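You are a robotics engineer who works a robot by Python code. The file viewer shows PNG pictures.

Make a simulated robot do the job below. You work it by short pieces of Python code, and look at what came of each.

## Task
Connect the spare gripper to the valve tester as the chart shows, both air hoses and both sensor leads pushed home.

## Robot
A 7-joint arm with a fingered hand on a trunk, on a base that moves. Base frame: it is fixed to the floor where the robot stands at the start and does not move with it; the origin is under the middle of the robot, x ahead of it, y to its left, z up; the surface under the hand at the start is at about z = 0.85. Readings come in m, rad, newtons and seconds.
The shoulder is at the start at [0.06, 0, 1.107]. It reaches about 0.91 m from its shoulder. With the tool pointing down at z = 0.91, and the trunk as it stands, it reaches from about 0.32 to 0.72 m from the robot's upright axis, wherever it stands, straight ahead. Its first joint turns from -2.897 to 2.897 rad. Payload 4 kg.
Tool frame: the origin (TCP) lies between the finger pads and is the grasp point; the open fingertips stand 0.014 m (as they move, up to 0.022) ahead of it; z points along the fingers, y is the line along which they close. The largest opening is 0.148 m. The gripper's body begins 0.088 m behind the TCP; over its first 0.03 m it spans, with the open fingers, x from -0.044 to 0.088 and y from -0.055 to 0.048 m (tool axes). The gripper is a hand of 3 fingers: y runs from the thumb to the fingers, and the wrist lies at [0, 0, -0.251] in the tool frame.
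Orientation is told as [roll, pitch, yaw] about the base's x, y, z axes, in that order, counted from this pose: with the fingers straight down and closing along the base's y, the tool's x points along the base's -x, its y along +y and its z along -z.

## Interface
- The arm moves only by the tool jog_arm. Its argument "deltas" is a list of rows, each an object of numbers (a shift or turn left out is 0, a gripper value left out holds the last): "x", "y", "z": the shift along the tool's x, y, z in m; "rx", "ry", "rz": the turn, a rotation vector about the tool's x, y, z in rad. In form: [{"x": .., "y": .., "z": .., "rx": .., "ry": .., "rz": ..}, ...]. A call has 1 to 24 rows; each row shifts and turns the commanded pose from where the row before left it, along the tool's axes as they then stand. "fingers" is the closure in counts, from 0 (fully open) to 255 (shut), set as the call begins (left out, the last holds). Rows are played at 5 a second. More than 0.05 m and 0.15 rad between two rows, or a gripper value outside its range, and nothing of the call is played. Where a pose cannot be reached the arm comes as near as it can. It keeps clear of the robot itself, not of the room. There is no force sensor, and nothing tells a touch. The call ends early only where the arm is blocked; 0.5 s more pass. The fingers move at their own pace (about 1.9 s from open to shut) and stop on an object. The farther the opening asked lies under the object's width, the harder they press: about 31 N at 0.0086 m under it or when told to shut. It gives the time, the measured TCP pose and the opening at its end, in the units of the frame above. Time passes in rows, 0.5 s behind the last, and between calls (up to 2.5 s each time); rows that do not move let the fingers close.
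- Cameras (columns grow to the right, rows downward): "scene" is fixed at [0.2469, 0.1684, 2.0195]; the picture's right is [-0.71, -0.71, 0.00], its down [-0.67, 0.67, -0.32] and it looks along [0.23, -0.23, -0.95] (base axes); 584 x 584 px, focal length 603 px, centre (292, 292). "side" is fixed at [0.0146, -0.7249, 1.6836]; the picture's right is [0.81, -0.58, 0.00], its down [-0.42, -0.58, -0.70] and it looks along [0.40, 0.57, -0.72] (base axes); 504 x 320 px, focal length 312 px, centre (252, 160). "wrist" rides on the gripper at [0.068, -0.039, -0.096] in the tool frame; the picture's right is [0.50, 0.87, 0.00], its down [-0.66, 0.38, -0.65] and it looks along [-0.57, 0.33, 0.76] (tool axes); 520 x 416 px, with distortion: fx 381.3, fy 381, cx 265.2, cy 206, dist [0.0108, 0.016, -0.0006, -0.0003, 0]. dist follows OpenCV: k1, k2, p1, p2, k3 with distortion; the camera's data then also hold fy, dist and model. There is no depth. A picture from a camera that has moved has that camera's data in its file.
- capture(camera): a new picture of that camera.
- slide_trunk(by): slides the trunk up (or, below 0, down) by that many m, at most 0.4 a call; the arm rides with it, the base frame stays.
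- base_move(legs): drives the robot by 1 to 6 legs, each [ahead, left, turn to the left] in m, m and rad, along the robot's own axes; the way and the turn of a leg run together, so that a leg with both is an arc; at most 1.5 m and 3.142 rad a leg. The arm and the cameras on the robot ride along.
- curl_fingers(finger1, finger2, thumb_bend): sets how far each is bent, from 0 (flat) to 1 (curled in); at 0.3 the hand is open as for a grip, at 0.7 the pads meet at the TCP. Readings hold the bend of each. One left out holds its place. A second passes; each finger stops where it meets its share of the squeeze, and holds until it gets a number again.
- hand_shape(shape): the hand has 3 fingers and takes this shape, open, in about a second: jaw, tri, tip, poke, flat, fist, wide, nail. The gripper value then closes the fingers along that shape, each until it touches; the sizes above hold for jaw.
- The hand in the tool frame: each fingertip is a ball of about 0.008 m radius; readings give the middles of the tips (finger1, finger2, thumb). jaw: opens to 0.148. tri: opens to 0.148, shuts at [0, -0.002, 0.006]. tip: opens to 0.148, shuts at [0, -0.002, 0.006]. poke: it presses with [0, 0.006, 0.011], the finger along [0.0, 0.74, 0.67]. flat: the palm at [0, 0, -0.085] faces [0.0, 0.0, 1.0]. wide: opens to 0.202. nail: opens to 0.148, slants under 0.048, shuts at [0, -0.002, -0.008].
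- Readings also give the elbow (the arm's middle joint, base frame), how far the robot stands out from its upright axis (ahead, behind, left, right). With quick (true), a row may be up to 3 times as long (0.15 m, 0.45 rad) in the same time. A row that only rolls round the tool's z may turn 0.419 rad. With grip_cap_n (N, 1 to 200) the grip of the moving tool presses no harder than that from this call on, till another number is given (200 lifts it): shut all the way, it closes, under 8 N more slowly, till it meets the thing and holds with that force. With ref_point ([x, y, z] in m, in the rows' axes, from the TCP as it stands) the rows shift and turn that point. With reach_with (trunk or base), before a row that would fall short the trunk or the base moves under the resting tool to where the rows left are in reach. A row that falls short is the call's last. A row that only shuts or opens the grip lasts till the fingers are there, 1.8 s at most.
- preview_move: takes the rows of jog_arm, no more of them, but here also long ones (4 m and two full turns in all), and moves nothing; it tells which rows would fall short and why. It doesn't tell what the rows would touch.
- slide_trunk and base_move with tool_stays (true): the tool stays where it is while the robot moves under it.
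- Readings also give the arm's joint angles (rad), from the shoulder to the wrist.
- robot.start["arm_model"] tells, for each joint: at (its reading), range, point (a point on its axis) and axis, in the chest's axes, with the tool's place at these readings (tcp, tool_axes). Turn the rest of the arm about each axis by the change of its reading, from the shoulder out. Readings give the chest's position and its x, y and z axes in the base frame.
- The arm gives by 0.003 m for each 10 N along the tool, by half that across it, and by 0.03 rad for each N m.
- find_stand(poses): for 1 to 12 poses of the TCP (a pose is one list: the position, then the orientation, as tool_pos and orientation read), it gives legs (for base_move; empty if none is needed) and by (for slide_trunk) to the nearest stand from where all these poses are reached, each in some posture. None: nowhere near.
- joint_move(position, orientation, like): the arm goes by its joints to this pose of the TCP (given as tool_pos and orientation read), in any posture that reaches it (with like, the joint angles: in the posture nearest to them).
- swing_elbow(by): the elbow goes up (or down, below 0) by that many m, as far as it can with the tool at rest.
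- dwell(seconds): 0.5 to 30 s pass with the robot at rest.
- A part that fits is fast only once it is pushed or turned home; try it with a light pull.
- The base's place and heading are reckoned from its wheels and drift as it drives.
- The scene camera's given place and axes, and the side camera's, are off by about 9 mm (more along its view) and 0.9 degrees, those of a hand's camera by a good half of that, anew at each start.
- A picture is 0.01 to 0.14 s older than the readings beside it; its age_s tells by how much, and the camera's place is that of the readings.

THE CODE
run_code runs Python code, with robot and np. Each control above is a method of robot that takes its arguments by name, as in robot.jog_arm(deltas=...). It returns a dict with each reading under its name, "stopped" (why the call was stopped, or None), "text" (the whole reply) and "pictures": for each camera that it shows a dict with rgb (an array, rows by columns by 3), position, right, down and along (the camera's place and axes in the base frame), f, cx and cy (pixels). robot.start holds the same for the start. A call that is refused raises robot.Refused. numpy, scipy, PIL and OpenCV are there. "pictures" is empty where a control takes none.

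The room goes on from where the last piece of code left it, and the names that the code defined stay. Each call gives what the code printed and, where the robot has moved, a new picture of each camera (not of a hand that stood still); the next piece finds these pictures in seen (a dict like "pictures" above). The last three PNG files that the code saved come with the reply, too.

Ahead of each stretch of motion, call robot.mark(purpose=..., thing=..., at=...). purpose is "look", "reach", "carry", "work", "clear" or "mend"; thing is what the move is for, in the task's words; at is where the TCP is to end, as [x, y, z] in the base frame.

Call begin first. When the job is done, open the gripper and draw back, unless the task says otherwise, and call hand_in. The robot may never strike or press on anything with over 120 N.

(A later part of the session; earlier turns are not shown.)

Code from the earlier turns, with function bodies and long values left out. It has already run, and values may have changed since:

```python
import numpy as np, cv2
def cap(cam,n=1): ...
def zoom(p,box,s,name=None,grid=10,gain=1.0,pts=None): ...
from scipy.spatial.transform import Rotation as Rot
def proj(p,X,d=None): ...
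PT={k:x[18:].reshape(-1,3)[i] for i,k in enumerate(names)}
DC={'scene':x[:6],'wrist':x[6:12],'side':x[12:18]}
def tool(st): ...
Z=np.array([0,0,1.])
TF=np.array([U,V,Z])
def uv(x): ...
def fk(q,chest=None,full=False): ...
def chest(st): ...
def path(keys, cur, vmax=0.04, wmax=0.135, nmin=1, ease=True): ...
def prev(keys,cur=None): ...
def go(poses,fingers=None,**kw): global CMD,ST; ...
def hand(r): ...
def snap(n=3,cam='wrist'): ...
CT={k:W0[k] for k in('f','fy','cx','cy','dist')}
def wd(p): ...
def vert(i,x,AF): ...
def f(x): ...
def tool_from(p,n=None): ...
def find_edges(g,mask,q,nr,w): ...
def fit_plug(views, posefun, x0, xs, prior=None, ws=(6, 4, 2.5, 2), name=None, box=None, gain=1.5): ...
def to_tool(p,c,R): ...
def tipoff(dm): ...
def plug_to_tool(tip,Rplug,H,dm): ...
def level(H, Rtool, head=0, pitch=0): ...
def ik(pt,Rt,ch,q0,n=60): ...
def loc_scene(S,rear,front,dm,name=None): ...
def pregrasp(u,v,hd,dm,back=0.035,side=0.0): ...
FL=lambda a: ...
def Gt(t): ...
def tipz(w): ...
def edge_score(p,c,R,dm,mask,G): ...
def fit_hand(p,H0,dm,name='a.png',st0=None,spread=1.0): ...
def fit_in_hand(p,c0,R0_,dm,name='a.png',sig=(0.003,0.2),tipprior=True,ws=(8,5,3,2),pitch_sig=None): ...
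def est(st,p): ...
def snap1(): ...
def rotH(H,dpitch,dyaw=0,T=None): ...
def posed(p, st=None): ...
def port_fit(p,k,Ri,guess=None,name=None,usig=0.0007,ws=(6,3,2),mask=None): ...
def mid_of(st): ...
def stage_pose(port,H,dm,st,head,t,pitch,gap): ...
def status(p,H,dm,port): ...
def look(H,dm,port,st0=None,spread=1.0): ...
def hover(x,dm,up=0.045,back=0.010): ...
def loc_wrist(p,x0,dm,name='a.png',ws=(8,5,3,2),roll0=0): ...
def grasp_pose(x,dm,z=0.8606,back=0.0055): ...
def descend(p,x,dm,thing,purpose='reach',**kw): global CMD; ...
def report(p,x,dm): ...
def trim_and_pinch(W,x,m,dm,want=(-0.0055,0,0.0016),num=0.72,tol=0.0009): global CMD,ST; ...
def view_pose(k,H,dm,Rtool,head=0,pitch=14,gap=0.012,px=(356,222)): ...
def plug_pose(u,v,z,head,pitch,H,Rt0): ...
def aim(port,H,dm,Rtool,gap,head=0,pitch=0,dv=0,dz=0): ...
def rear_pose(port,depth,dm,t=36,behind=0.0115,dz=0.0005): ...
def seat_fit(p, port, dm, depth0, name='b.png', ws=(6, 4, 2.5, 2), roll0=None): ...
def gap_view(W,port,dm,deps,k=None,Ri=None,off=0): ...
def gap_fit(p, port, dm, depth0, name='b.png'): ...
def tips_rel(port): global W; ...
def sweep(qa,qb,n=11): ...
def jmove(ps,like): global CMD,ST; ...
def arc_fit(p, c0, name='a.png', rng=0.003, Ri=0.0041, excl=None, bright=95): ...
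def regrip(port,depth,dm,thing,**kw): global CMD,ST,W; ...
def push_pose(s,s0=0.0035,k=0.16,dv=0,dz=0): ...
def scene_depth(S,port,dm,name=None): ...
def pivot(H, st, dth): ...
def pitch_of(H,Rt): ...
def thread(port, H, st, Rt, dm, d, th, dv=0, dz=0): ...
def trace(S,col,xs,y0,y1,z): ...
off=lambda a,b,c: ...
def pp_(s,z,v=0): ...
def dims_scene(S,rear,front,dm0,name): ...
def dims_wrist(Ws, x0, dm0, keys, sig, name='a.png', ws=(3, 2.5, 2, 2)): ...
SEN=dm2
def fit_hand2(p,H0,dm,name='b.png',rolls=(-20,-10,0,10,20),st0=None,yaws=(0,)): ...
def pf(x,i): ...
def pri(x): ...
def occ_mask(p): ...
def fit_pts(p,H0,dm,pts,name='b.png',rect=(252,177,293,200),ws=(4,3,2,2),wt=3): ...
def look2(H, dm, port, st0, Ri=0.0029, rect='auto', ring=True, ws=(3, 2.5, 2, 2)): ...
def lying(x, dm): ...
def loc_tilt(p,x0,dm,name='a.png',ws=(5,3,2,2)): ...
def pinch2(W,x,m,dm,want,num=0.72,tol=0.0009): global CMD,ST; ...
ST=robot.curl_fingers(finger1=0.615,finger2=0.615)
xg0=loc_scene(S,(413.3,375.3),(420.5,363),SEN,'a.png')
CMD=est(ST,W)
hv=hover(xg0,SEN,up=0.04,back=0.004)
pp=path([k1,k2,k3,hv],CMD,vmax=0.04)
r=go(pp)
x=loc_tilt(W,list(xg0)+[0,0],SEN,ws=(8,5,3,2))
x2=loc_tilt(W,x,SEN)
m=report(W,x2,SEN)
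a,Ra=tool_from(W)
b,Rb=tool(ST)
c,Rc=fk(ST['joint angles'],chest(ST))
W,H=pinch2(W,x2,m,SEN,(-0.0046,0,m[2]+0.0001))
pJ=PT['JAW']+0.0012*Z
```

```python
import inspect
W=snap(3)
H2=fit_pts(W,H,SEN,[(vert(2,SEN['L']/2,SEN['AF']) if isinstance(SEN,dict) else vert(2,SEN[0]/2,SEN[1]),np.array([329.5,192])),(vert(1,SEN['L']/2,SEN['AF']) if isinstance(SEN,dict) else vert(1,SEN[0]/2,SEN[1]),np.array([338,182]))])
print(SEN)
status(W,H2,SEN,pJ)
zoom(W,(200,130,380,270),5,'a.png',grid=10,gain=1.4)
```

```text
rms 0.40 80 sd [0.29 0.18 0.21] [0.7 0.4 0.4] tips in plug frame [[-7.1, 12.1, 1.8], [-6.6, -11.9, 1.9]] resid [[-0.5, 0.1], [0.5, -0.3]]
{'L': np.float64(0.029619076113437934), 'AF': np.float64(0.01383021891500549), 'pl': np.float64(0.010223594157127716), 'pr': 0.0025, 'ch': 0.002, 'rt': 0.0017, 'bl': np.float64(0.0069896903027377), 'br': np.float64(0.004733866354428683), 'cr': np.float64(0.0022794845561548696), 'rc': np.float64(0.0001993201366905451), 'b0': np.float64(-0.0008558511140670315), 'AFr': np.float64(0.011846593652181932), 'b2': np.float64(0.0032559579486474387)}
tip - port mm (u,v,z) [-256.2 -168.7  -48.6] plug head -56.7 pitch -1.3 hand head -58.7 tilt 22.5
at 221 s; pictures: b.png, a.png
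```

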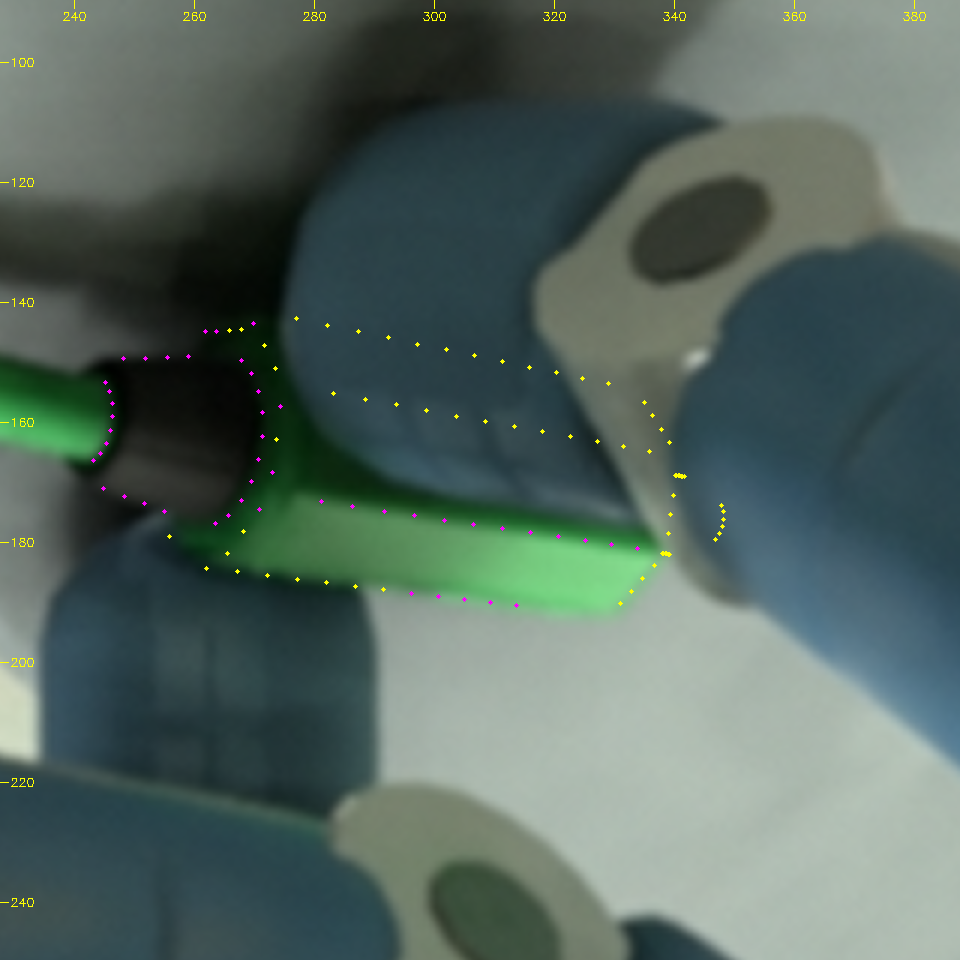

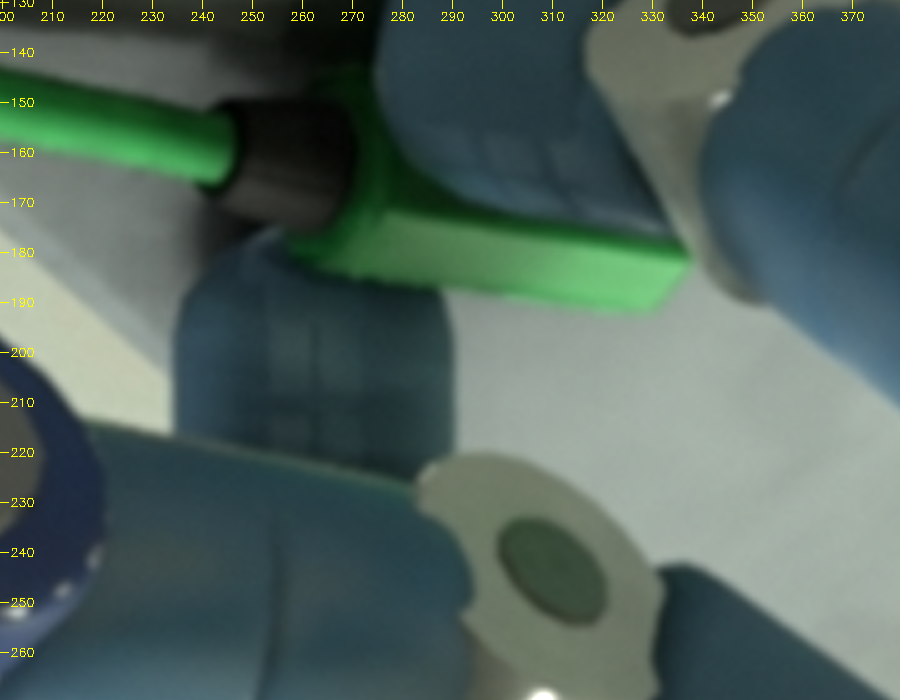

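```python
H=H2
S=cap('scene',2); zoom(S,(0,100,584,584),1.8,'a.png',grid=50)
Sd=cap('side',2); zoom(Sd,(100,40,420,280),3,'b.png',grid=50)
Rt0=CMD[1]
keys=[plug_pose(*k,H,Rt0) for k in [(0.300,-0.112,0.875,-52,6),(0.345,-0.085,0.915,-32,15),(0.430,-0.010,0.935,-12,17),(0.495,0.038,0.925,-2,11)]]+[aim(pJ,H,SEN,Rt0,0.008,0,4)]
for k in keys: print(uv(k[0]), np.degrees(np.arcsin((TF@k[1])[2,1])))
print(uv(CMD[0]))
ps=path(keys,CMD,vmax=0.025,wmax=0.09); print(len(ps)); print(prev(ps))
```

```text
[ 0.2909 -0.1002  0.8804] 29.833677230797313
[ 0.3319 -0.0766  0.918 ] 38.8272356791003
[ 0.4147 -0.0066  0.9374] 40.82558817264041
[0.4797 0.0387 0.9291] 34.830271262126104
[0.5138 0.0436 0.9106] 27.834943181985064
[ 0.2848 -0.0918  0.863 ]
16
every row is in reach
fingertips at the last pose, as now bent (base frame): [[0.511, -0.115, 0.906], [0.504, -0.138, 0.906], [0.507, -0.127, 0.957]]
at 221 s; pictures: scene, wrist, side, a.png, b.png
```

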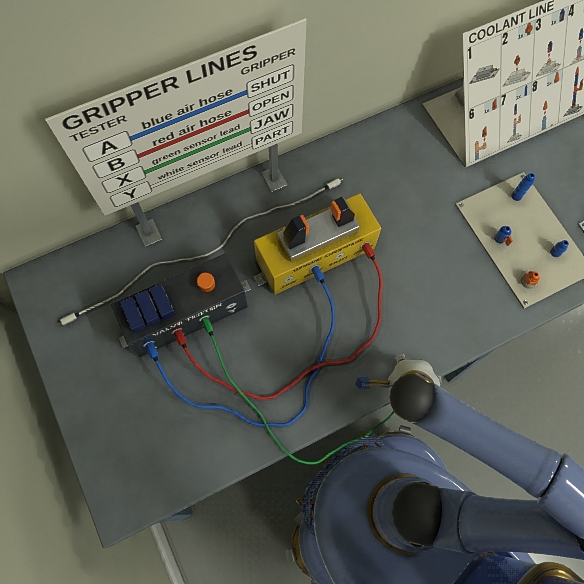

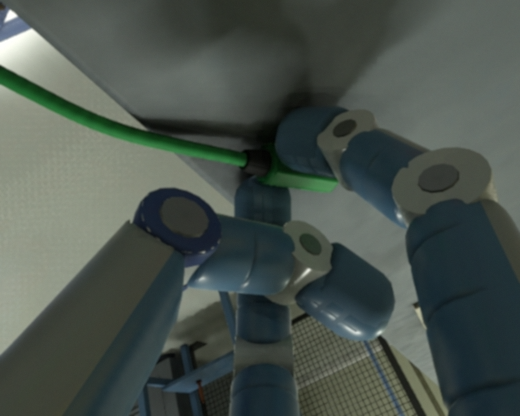

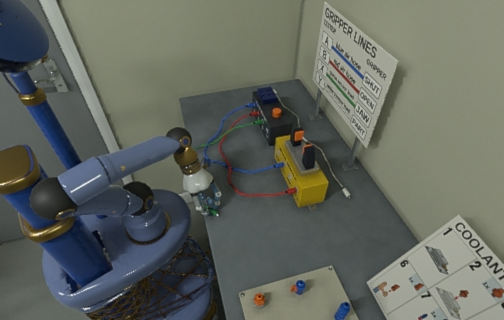

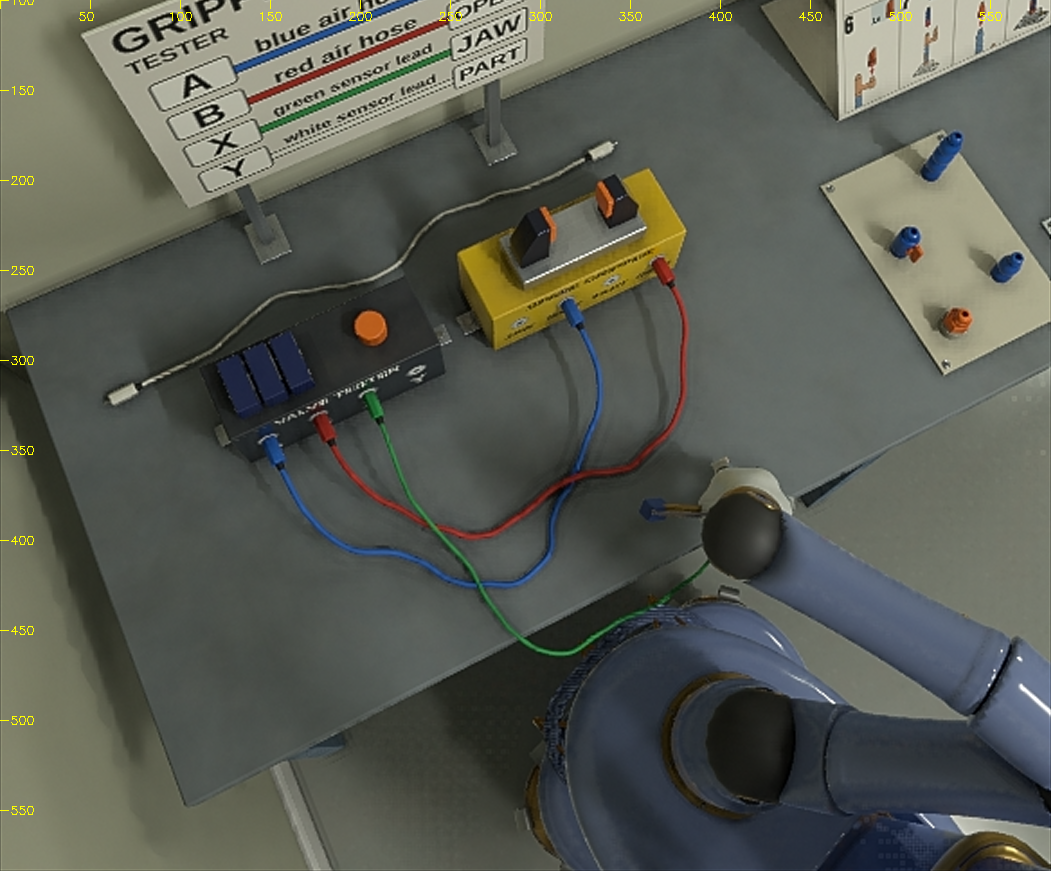

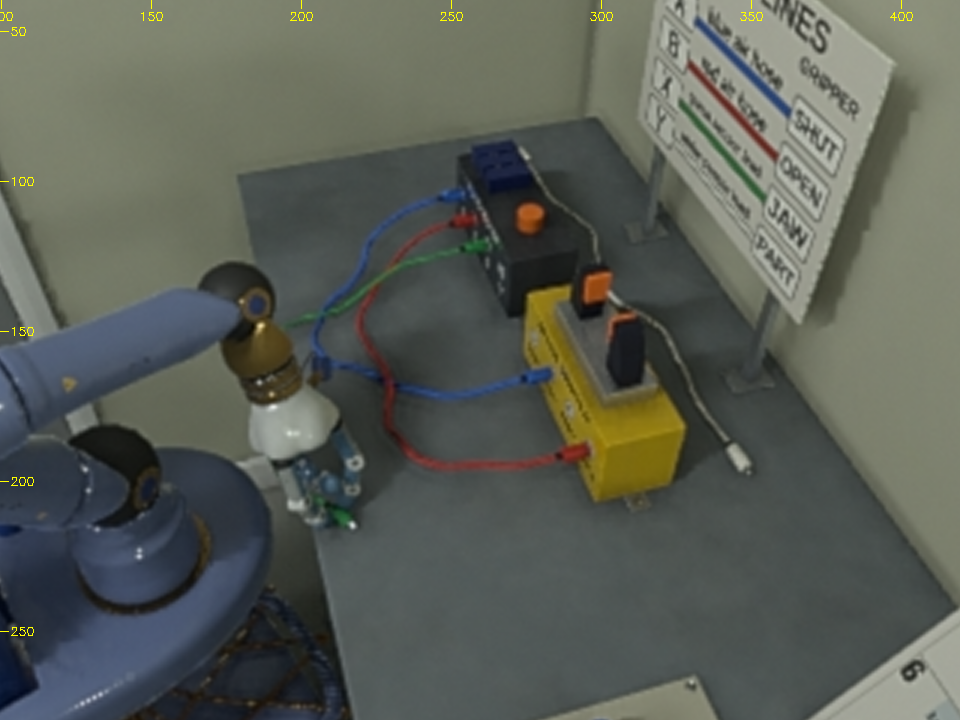

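```python
st0=ST
robot.mark(purpose='carry',thing='green sensor lead, plug for JAW',at=FL(keys[-1][0]))
r=go(ps); hand(r)
W=snap(2)
zoom(W,(200,100,420,270),4.5,'a.png',grid=10,gain=1.4)
T=np.array(ST['fingertips']); print(np.linalg.norm(T[0]-T[1]))
```

```text
t 224.4 stopped None tcp [0.5144 0.0439 0.9101] err mm [ 0.6  0.4 -0.5] rot [ 0.0042 -0.0003 -0.006 ] q [-1.452, -0.515, -1.292, 1.916, -0.834, 1.03, 0.778]
width 0.0392 bend [0.67, 0.67, 1.0] tips [[0.0133, 0.0025, 0.0078], [-0.0118, 0.0034, 0.0062], [0.0, 0.0277, -0.0379]]
0.025167041939806907
at 224 s; pictures: scene, wrist, side, a.png
```

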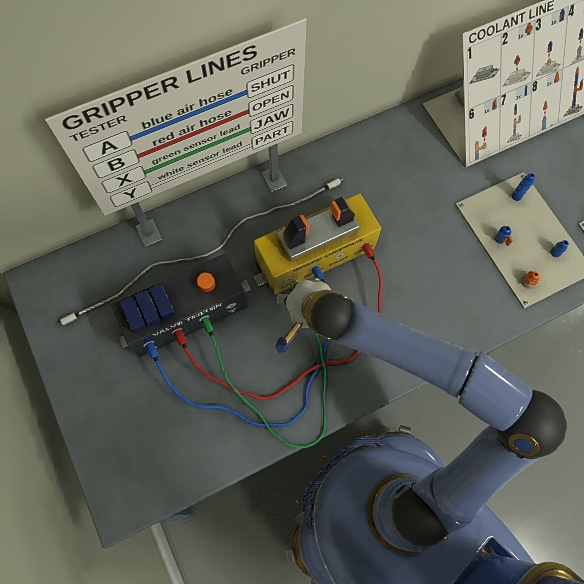

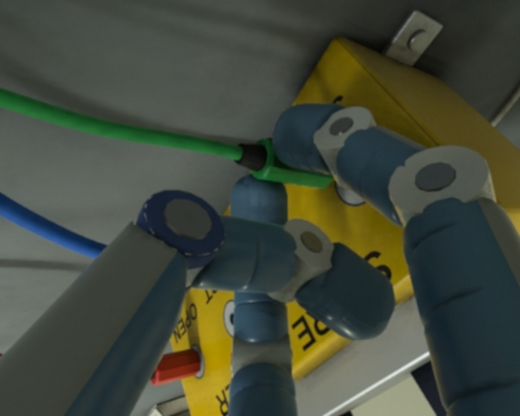

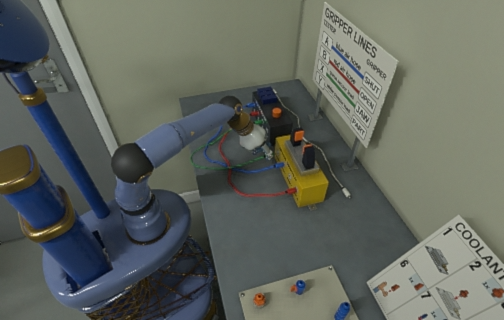

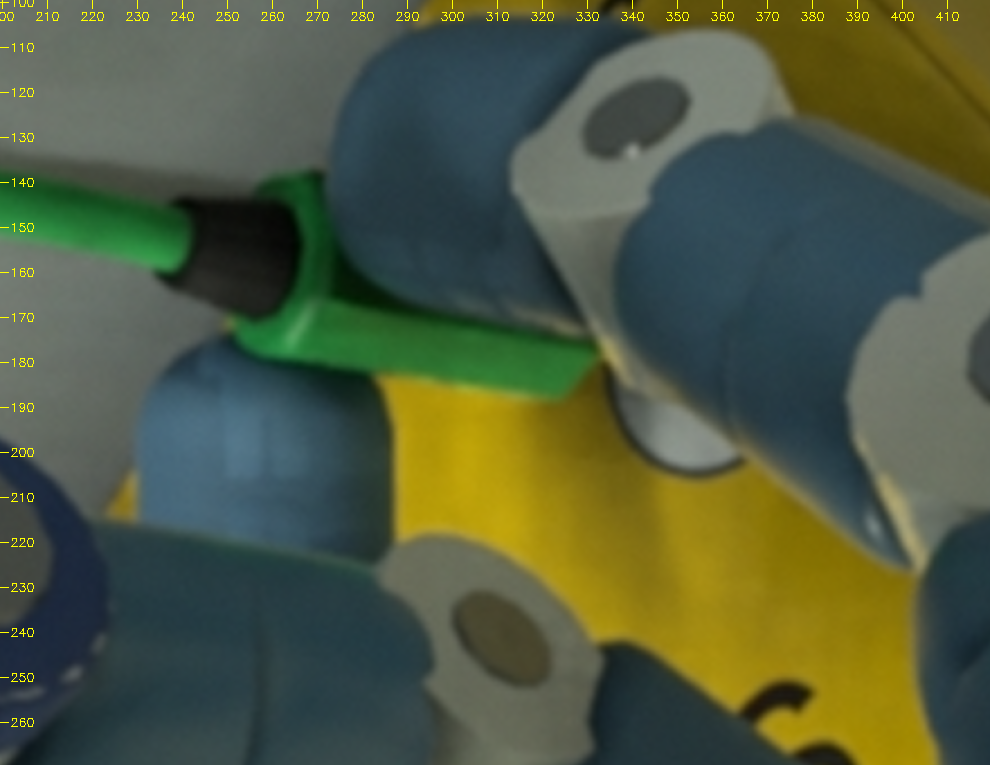

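```python
c0=H[0]+(mid_of(ST)-mid_of(st0))
H=fit_pts(W,(c0,H[1]),SEN,[(vert(2,SEN['L']/2,SEN['AF']),np.array([324.5,188.5])),(vert(1,SEN['L']/2,SEN['AF']),np.array([333.5,176.5]))],rect=(248,180,290,200))
pJ2=arc_fit(W,pJ,name='c.png',Ri=0.0029,rng=0.002)
status(W,H,SEN,pJ2); status(W,H,SEN,pJ); st0=ST
```

```text
rms 0.62 90 sd [0.25 0.19 0.22] [0.7 0.3 0.3] tips in plug frame [[-7.1, 12.8, 1.9], [-7.5, -12.2, 5.0]] resid [[-0.1, -0.5], [0.5, 1.1]]
ring [0.5615 0.0425 0.9061] shift mm [-0.9 -0.4] sd [0.05 0.07] n 33 med 0.00
tip - port mm (u,v,z) [-8.5  1.5 -1.5] plug head -1.0 pitch 4.1 hand head -2.5 tilt 27.8
tip - port mm (u,v,z) [-8.5  0.6 -1.9] plug head -1.0 pitch 4.1 hand head -2.5 tilt 27.8
at 224 s; pictures: b.png, c.png
```

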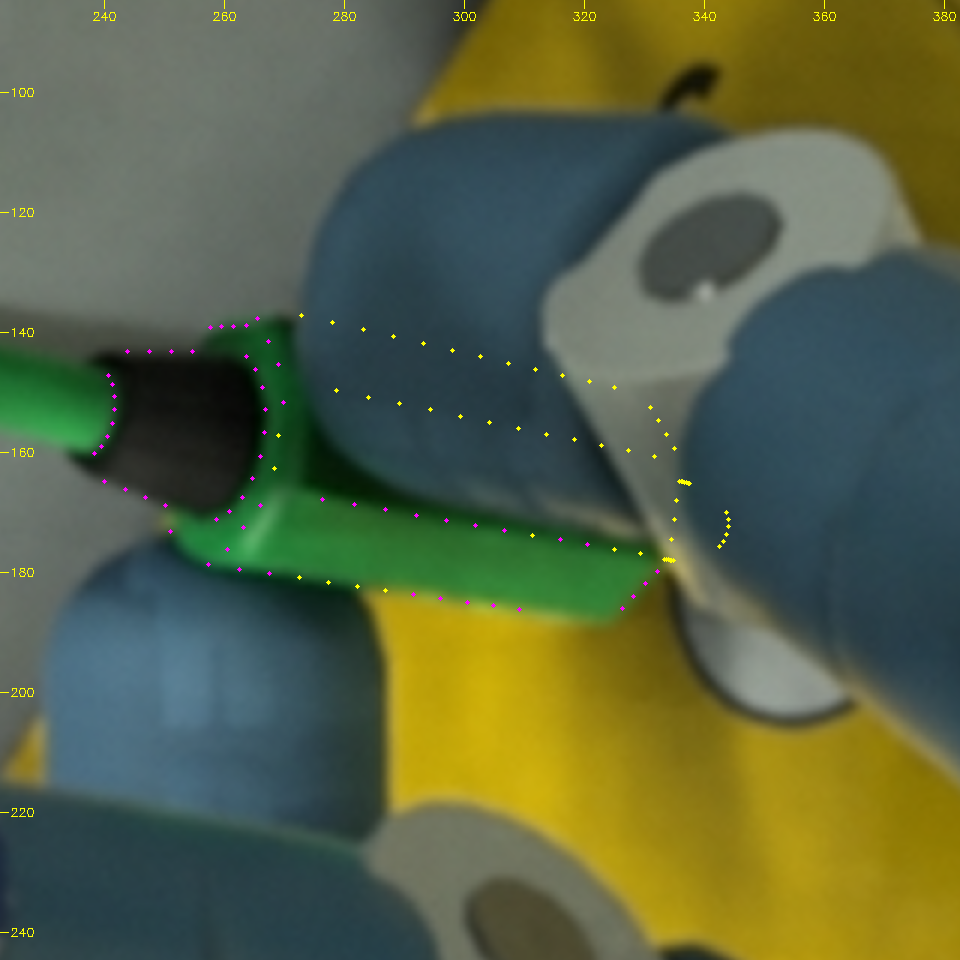

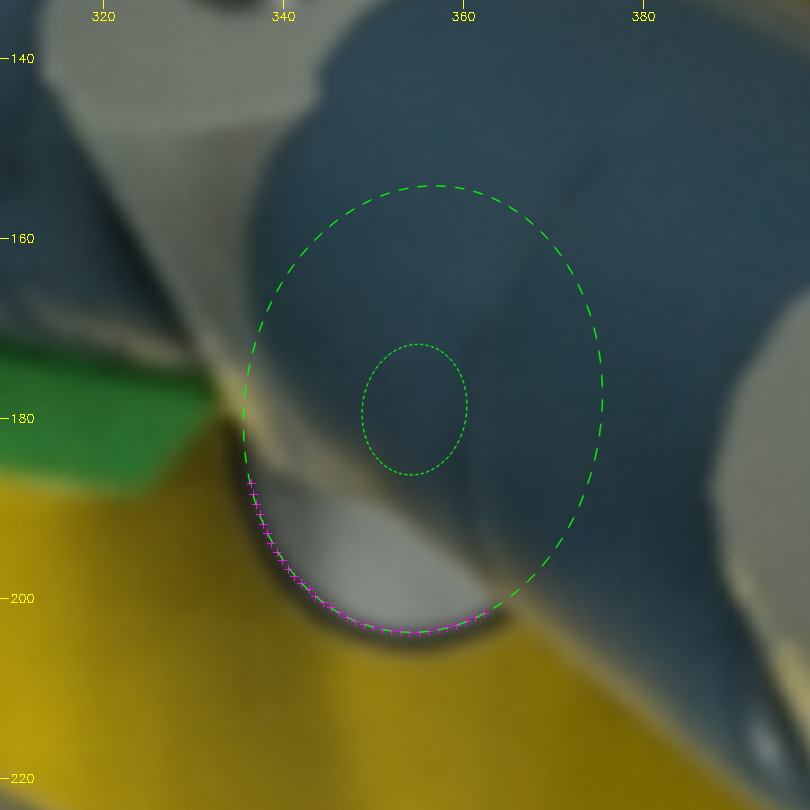

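```python
CMD=est(ST,W)
k=aim(pJ2,H,SEN,CMD[1],0.0015,0,2,dv=0.0003,dz=0.0004)
robot.mark(purpose='carry',thing='green sensor lead, plug for JAW',at=FL(k[0]))
r=go(path([k],CMD,vmax=0.004,wmax=0.03)); hand(r)
W,H,pJ3=look2(H,SEN,pJ2,st0); st0=ST
```

```text
t 225.3 stopped None tcp [0.5215 0.0436 0.914 ] err mm [-0.4  1.3  0.2] rot [-0.0023 -0.0055  0.0015] q [-1.525, -0.538, -1.344, 1.857, -0.827, 1.086, 0.74]
width 0.0392 bend [0.67, 0.67, 1.0] tips [[0.0133, 0.0025, 0.0078], [-0.0118, 0.0034, 0.0062], [0.0, 0.0277, -0.0379]]
rms 0.63 58 sd [0.32 0.21 0.25] [1.1 0.7 0.7] tips in plug frame [[-7.2, 12.7, 1.6], [-7.3, -12.2, 5.1]] resid []
ring [0.5615 0.0435 0.9065] shift mm [1.  0.5] sd [0.08 0.08] n 30 med 0.13
tip - port mm (u,v,z) [-2.   0.4  0.5] plug head -0.4 pitch 2.4 hand head -1.4 tilt 25.9
at 225 s; pictures: scene, wrist, side, b.png, c.png
```

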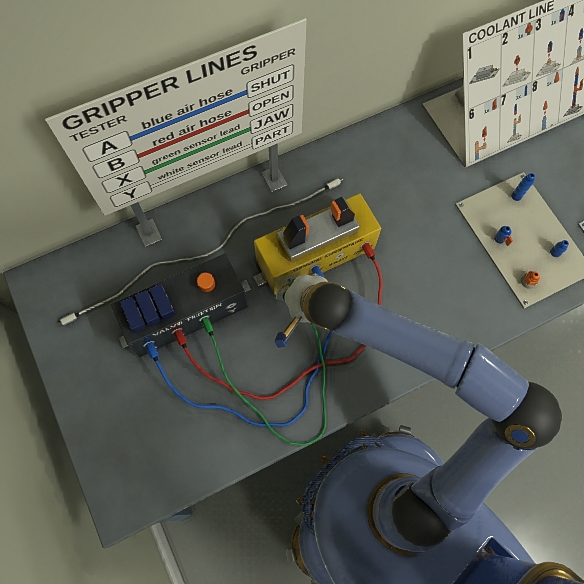

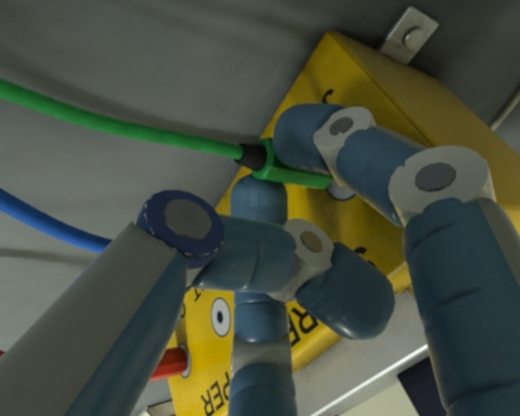

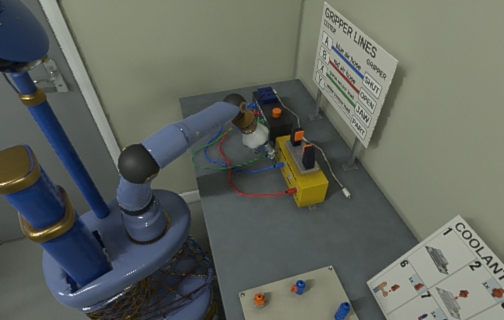

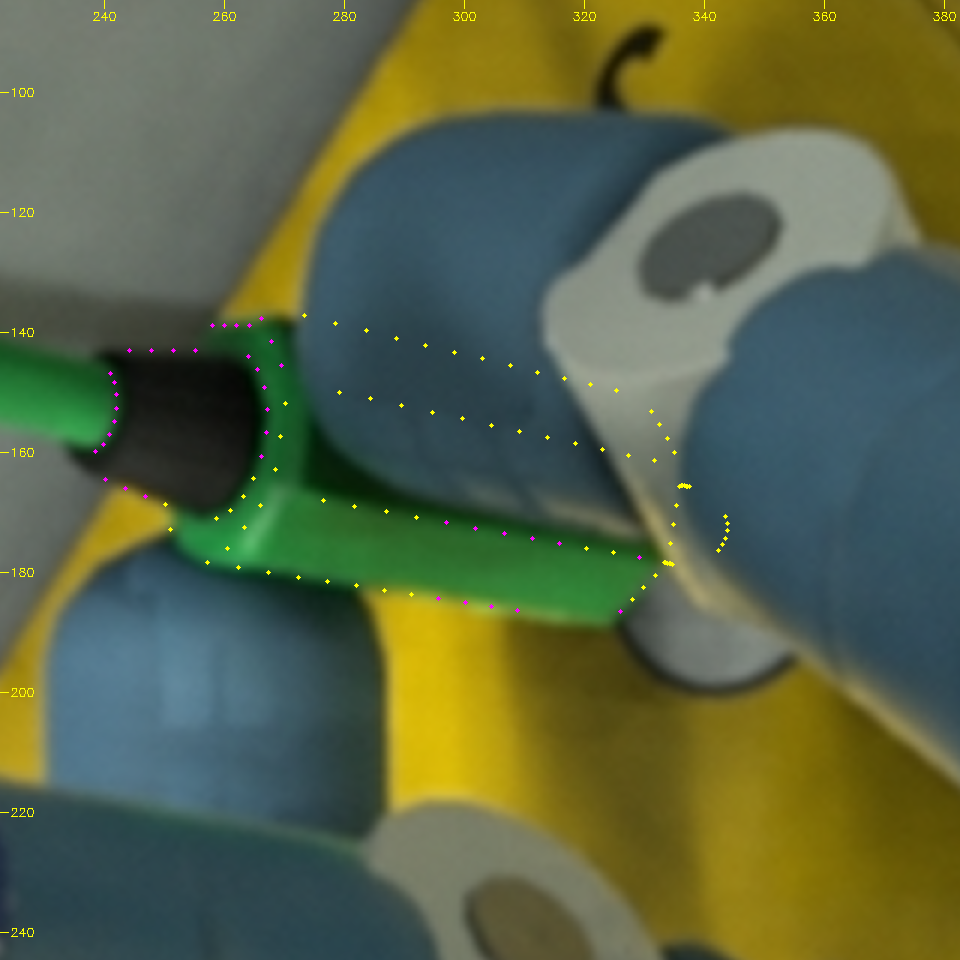

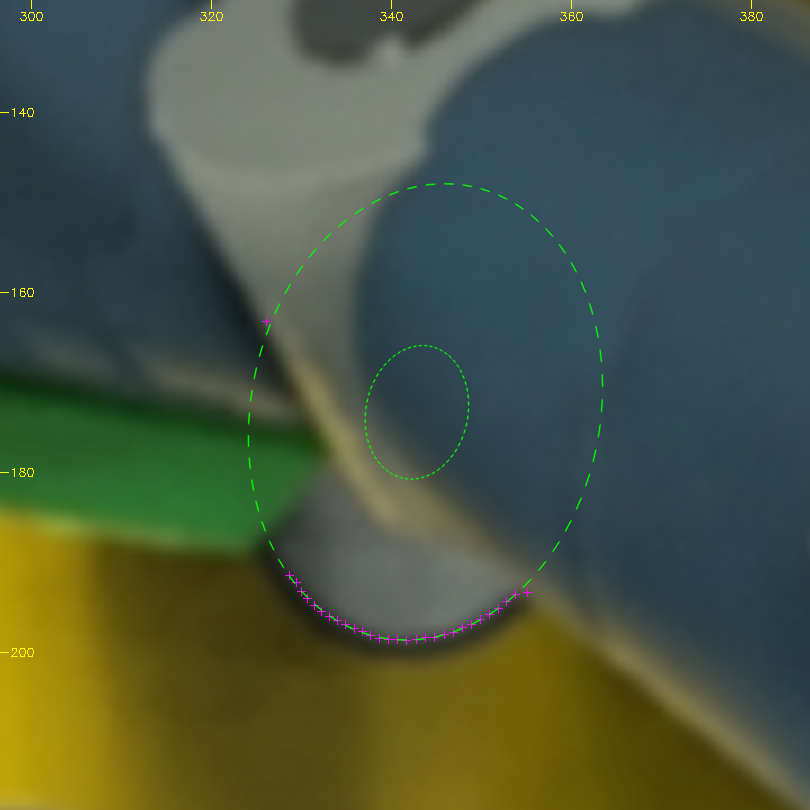

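```python
N0=CMD
robot.mark(purpose='work',thing='green sensor lead into JAW',at=FL(pp_(5,0)[0]))
r=go([pp_(2,0),pp_(3.7,0),pp_(5,0.1)]); hand(r)
W,H,pJ4=look2(H,SEN,pJ3,st0); st0=ST
```

```text
t 226.4 stopped None tcp [0.5249 0.0424 0.9154] err mm [-2.   0.2  1.5] rot [-0.0023 -0.0055  0.0015] q [-1.545, -0.539, -1.365, 1.843, -0.827, 1.087, 0.731]
width 0.0395 bend [0.67, 0.68, 1.0] tips [[0.0123, 0.0006, 0.0072], [-0.0121, 0.0011, 0.0069], [0.0, 0.0277, -0.0379]]
rms 0.65 55 sd [0.53 0.39 0.39] [1.1 2.5 2.3] tips in plug frame [[-7.4, 12.4, 2.8], [-8.5, -12.0, 4.2]] resid []
ring [0.5615 0.043  0.9066] shift mm [-0.6  0.1] sd [0.08 0.08] n 27 med 0.23
tip - port mm (u,v,z) [0.7 1.  1.1] plug head 2.2 pitch 4.5 hand head -1.3 tilt 25.9
at 226 s; pictures: scene, wrist, side, b.png, c.png
```

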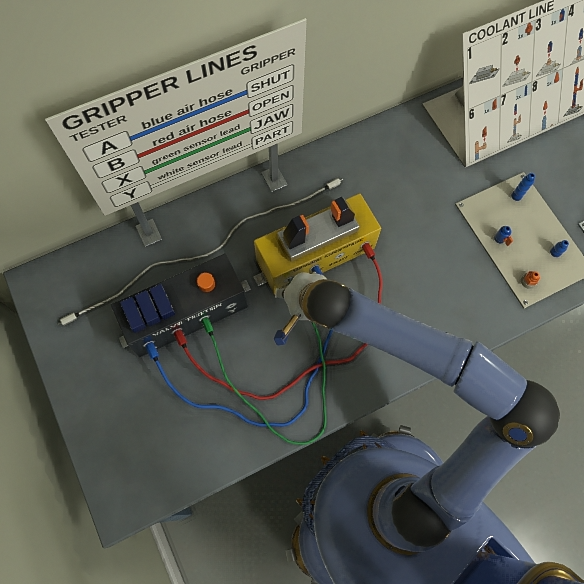

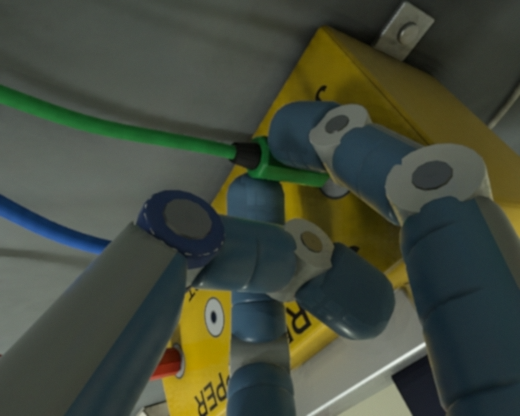

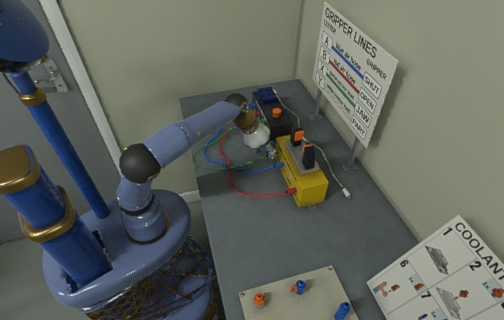

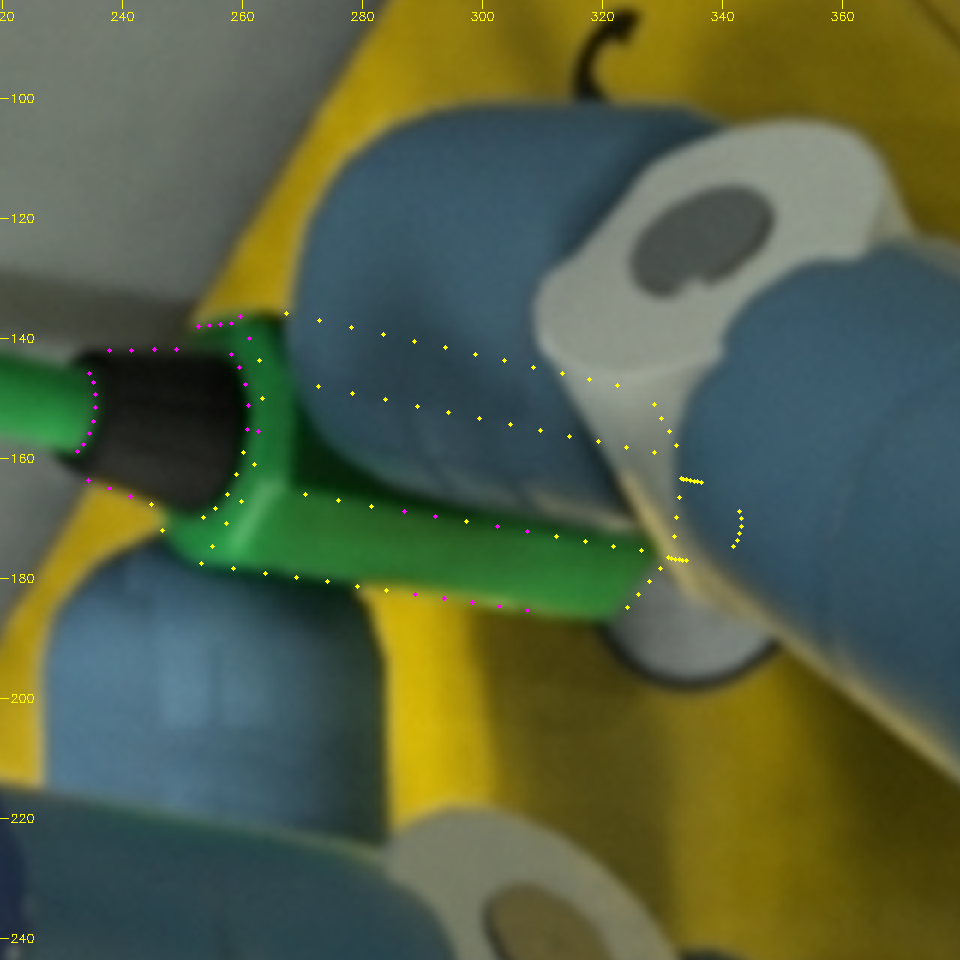

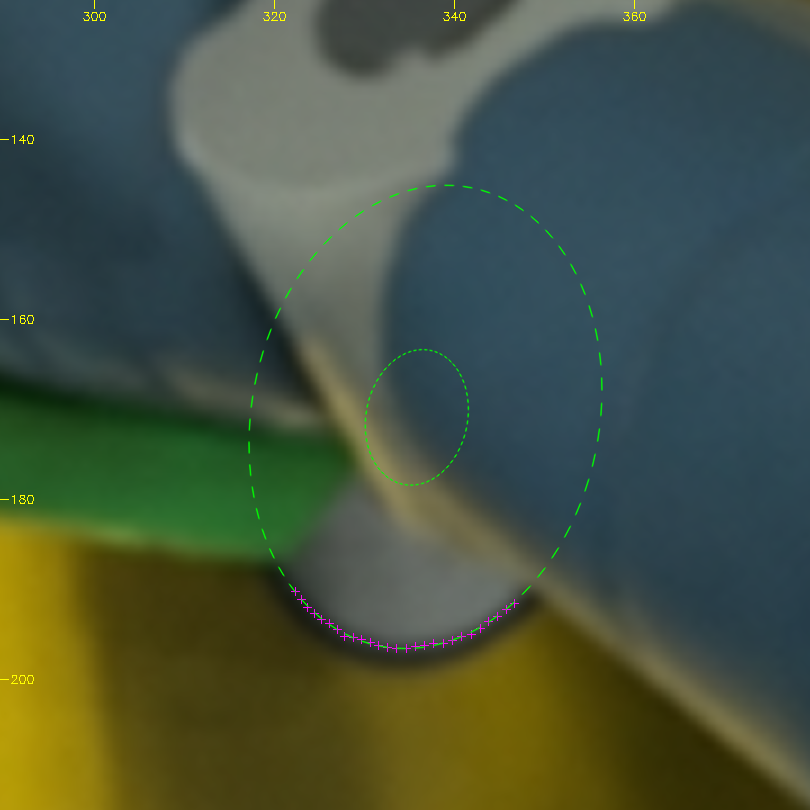

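```python
W=snap(6)
zoom(W,(220,125,360,205),7.5,'a.png',grid=5,gain=2.0)
m=occ_mask(W); p=dict(W); p['rgbf']=W['rgbf']*(1-0.6*m[...,None]); zoom(p,(220,125,360,205),7.5,'b.png',grid=5,gain=2.0)
```

```text
at 226 s; pictures: a.png, b.png
```

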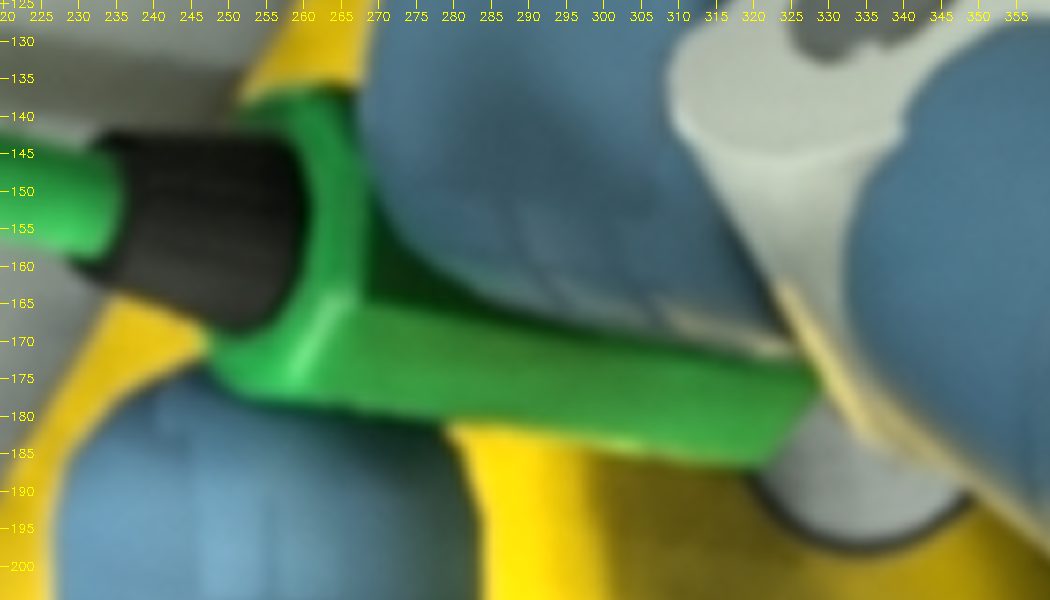

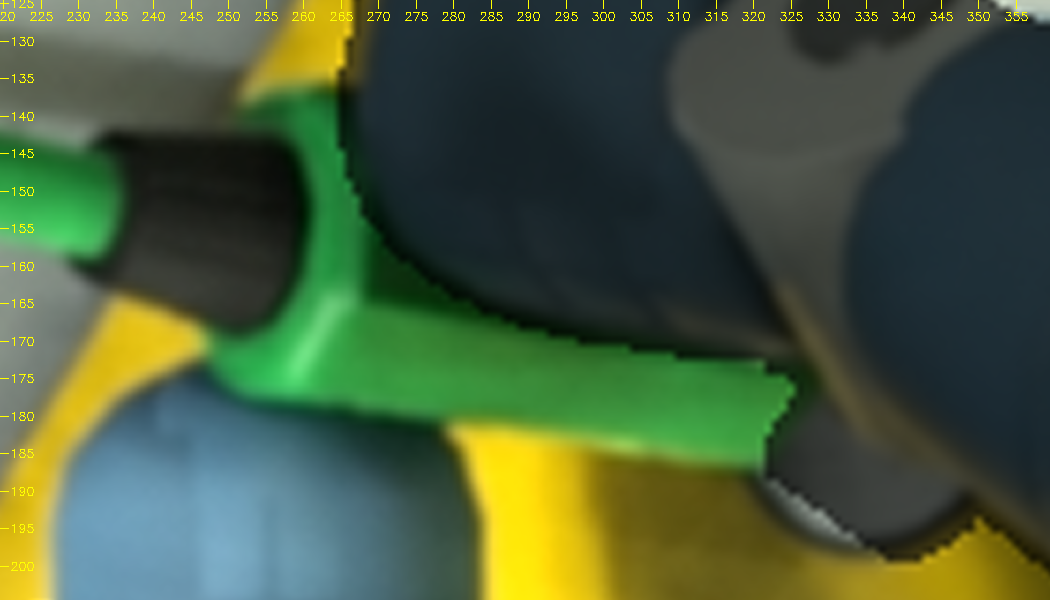

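```python
F1Q=proj(CT,np.array(ST['fingertips'][0]),DC['wrist']); print(F1Q)
F1POLY=np.array([(268,110),(265,140),(268,153),(276,162.5),(287,167.5),(300,170),(315,172.5),(327,174.5),(329,179),(333,185),(349,192),(360,202),(420,240),(420,90),(285,90)])-F1Q
def mask1(p):
    m=np.zeros((416,520),np.uint8); q=proj(CT,np.array(p['st']['fingertips'][0]),DC['wrist']); cv2.fillPoly(m,[np.round(F1POLY+q).astype(np.int32)],1); return m
def fit3(p,H0,dm,name='b.png',ws=(4,3,2,2),off=0.0,pts=(),sm=0.0008):
    T=np.array(p['st']['fingertips']); mid=(T[0]+T[1])/2; c0,R0_=H0; mk=mask1(p)
    def pf(x,i): return c0+R0_@x[:3],R0_@Rot.from_rotvec(x[3:]).as_matrix(),dm
    def pri(x):
        c,R,_=pf(x,0); r=[((c+R[:,0]*((mid-c)@R[:,0])-mid)[0]-off)/sm]*16+list(x[3:]/0.3)
        for P_,q in pts: r+=list((proj(CT,c+R@P_,DC['wrist'])-q)/0.7)*3
        return r
    x,sd,rms,n=fit_plug([(p,CT,DC['wrist'],mk)],pf,np.zeros(6),[1e-3]*3+[.03]*3,prior=pri,ws=ws,name=name); c,R,_=pf(x,0)
    print('rms %.2f'%rms,n,'sd',np.round(sd[:3]*1e3,2),np.round(np.degrees(sd[3:]),1),'tips in plug frame',np.round((T[:2]-c)@R*1e3,1).tolist()); return c,R
H3=fit3(W,H,SEN); status(W,H3,SEN,pJ4)
H4=fit3(W,H3,SEN,name=None,sm=0.01); status(W,H4,SEN,pJ4)
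```

```text
[291.1132 137.0947]
rms 0.68 75 sd [0.23 0.2  0.22] [0.9 0.5 0.6] tips in plug frame [[-7.5, 12.3, 3.1], [-8.5, -12.1, 4.2]]
tip - port mm (u,v,z) [0.7 0.9 0.3] plug head 2.0 pitch 3.3 hand head -1.3 tilt 25.9
rms 0.68 75 sd [0.62 0.55 0.61] [0.9 0.7 0.6] tips in plug frame [[-8.3, 13.4, 4.5], [-9.7, -11.0, 5.5]]
tip - port mm (u,v,z) [ 1.9  0.3 -0.2] plug head 2.8 pitch 4.6 hand head -1.3 tilt 25.9
at 226 s; pictures: b.png
```

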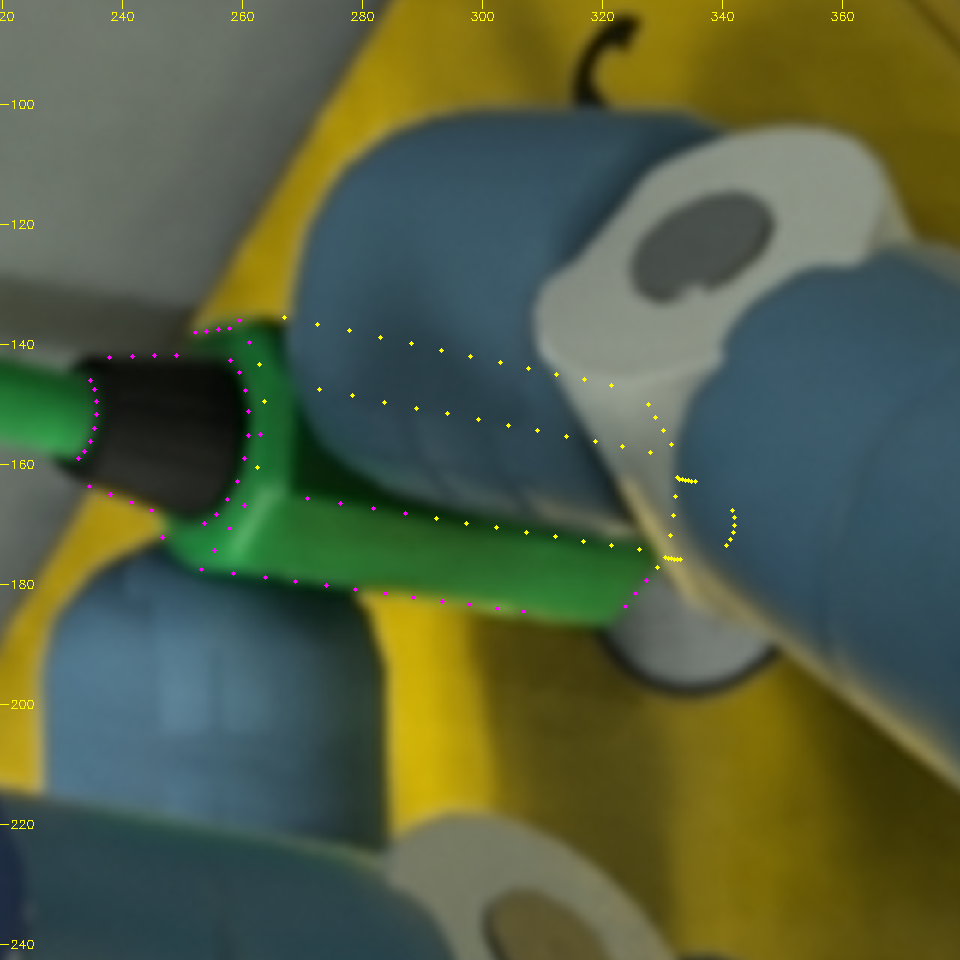

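```python
H=H3
robot.mark(purpose='mend',thing='green sensor lead into JAW',at=FL(pp_(1.2,0,-0.8)[0]))
r=go([pp_(2.2,0,-0.1),pp_(1.2,0,-0.8)]); hand(r)
def look3(H,dm,port,st0,Ri=0.0029,ring=True,ws=(4,3,2,2),n=4):
    W=snap(n); c0=H[0]+(mid_of(ST)-mid_of(st0))*0.8
    H=fit3(W,(c0,H[1]),dm,ws=ws)
    if ring:
        try: port=arc_fit(W,port,name='c.png',Ri=Ri,rng=0.002)
        except Exception as e: print('no ring',e)
    status(W,H,dm,port); return W,H,port
W,H,pJ5=look3(H,SEN,pJ4,st0); st0=ST
```

```text
t 227.2 stopped None tcp [0.5246 0.0419 0.9136] err mm [ 1.5  0.4 -0.2] rot [0.0008 0.0005 0.0016] q [-1.536, -0.541, -1.358, 1.845, -0.822, 1.091, 0.728]
width 0.0392 bend [0.67, 0.68, 1.0] tips [[0.0131, 0.0017, 0.0072], [-0.0116, 0.0015, 0.0072], [0.0, 0.0277, -0.0379]]
rms 0.60 74 sd [0.24 0.2  0.22] [1.  0.5 0.5] tips in plug frame [[-6.9, 12.5, 2.9], [-8.8, -12.1, 3.5]]
ring [0.5615 0.0433 0.9061] shift mm [ 0.3 -0.5] sd [0.07 0.08] n 30 med 0.23
tip - port mm (u,v,z) [-0.5  0.8  0.2] plug head 2.6 pitch 3.2 hand head -1.4 tilt 25.6
at 227 s; pictures: scene, wrist, side, b.png, c.png
```

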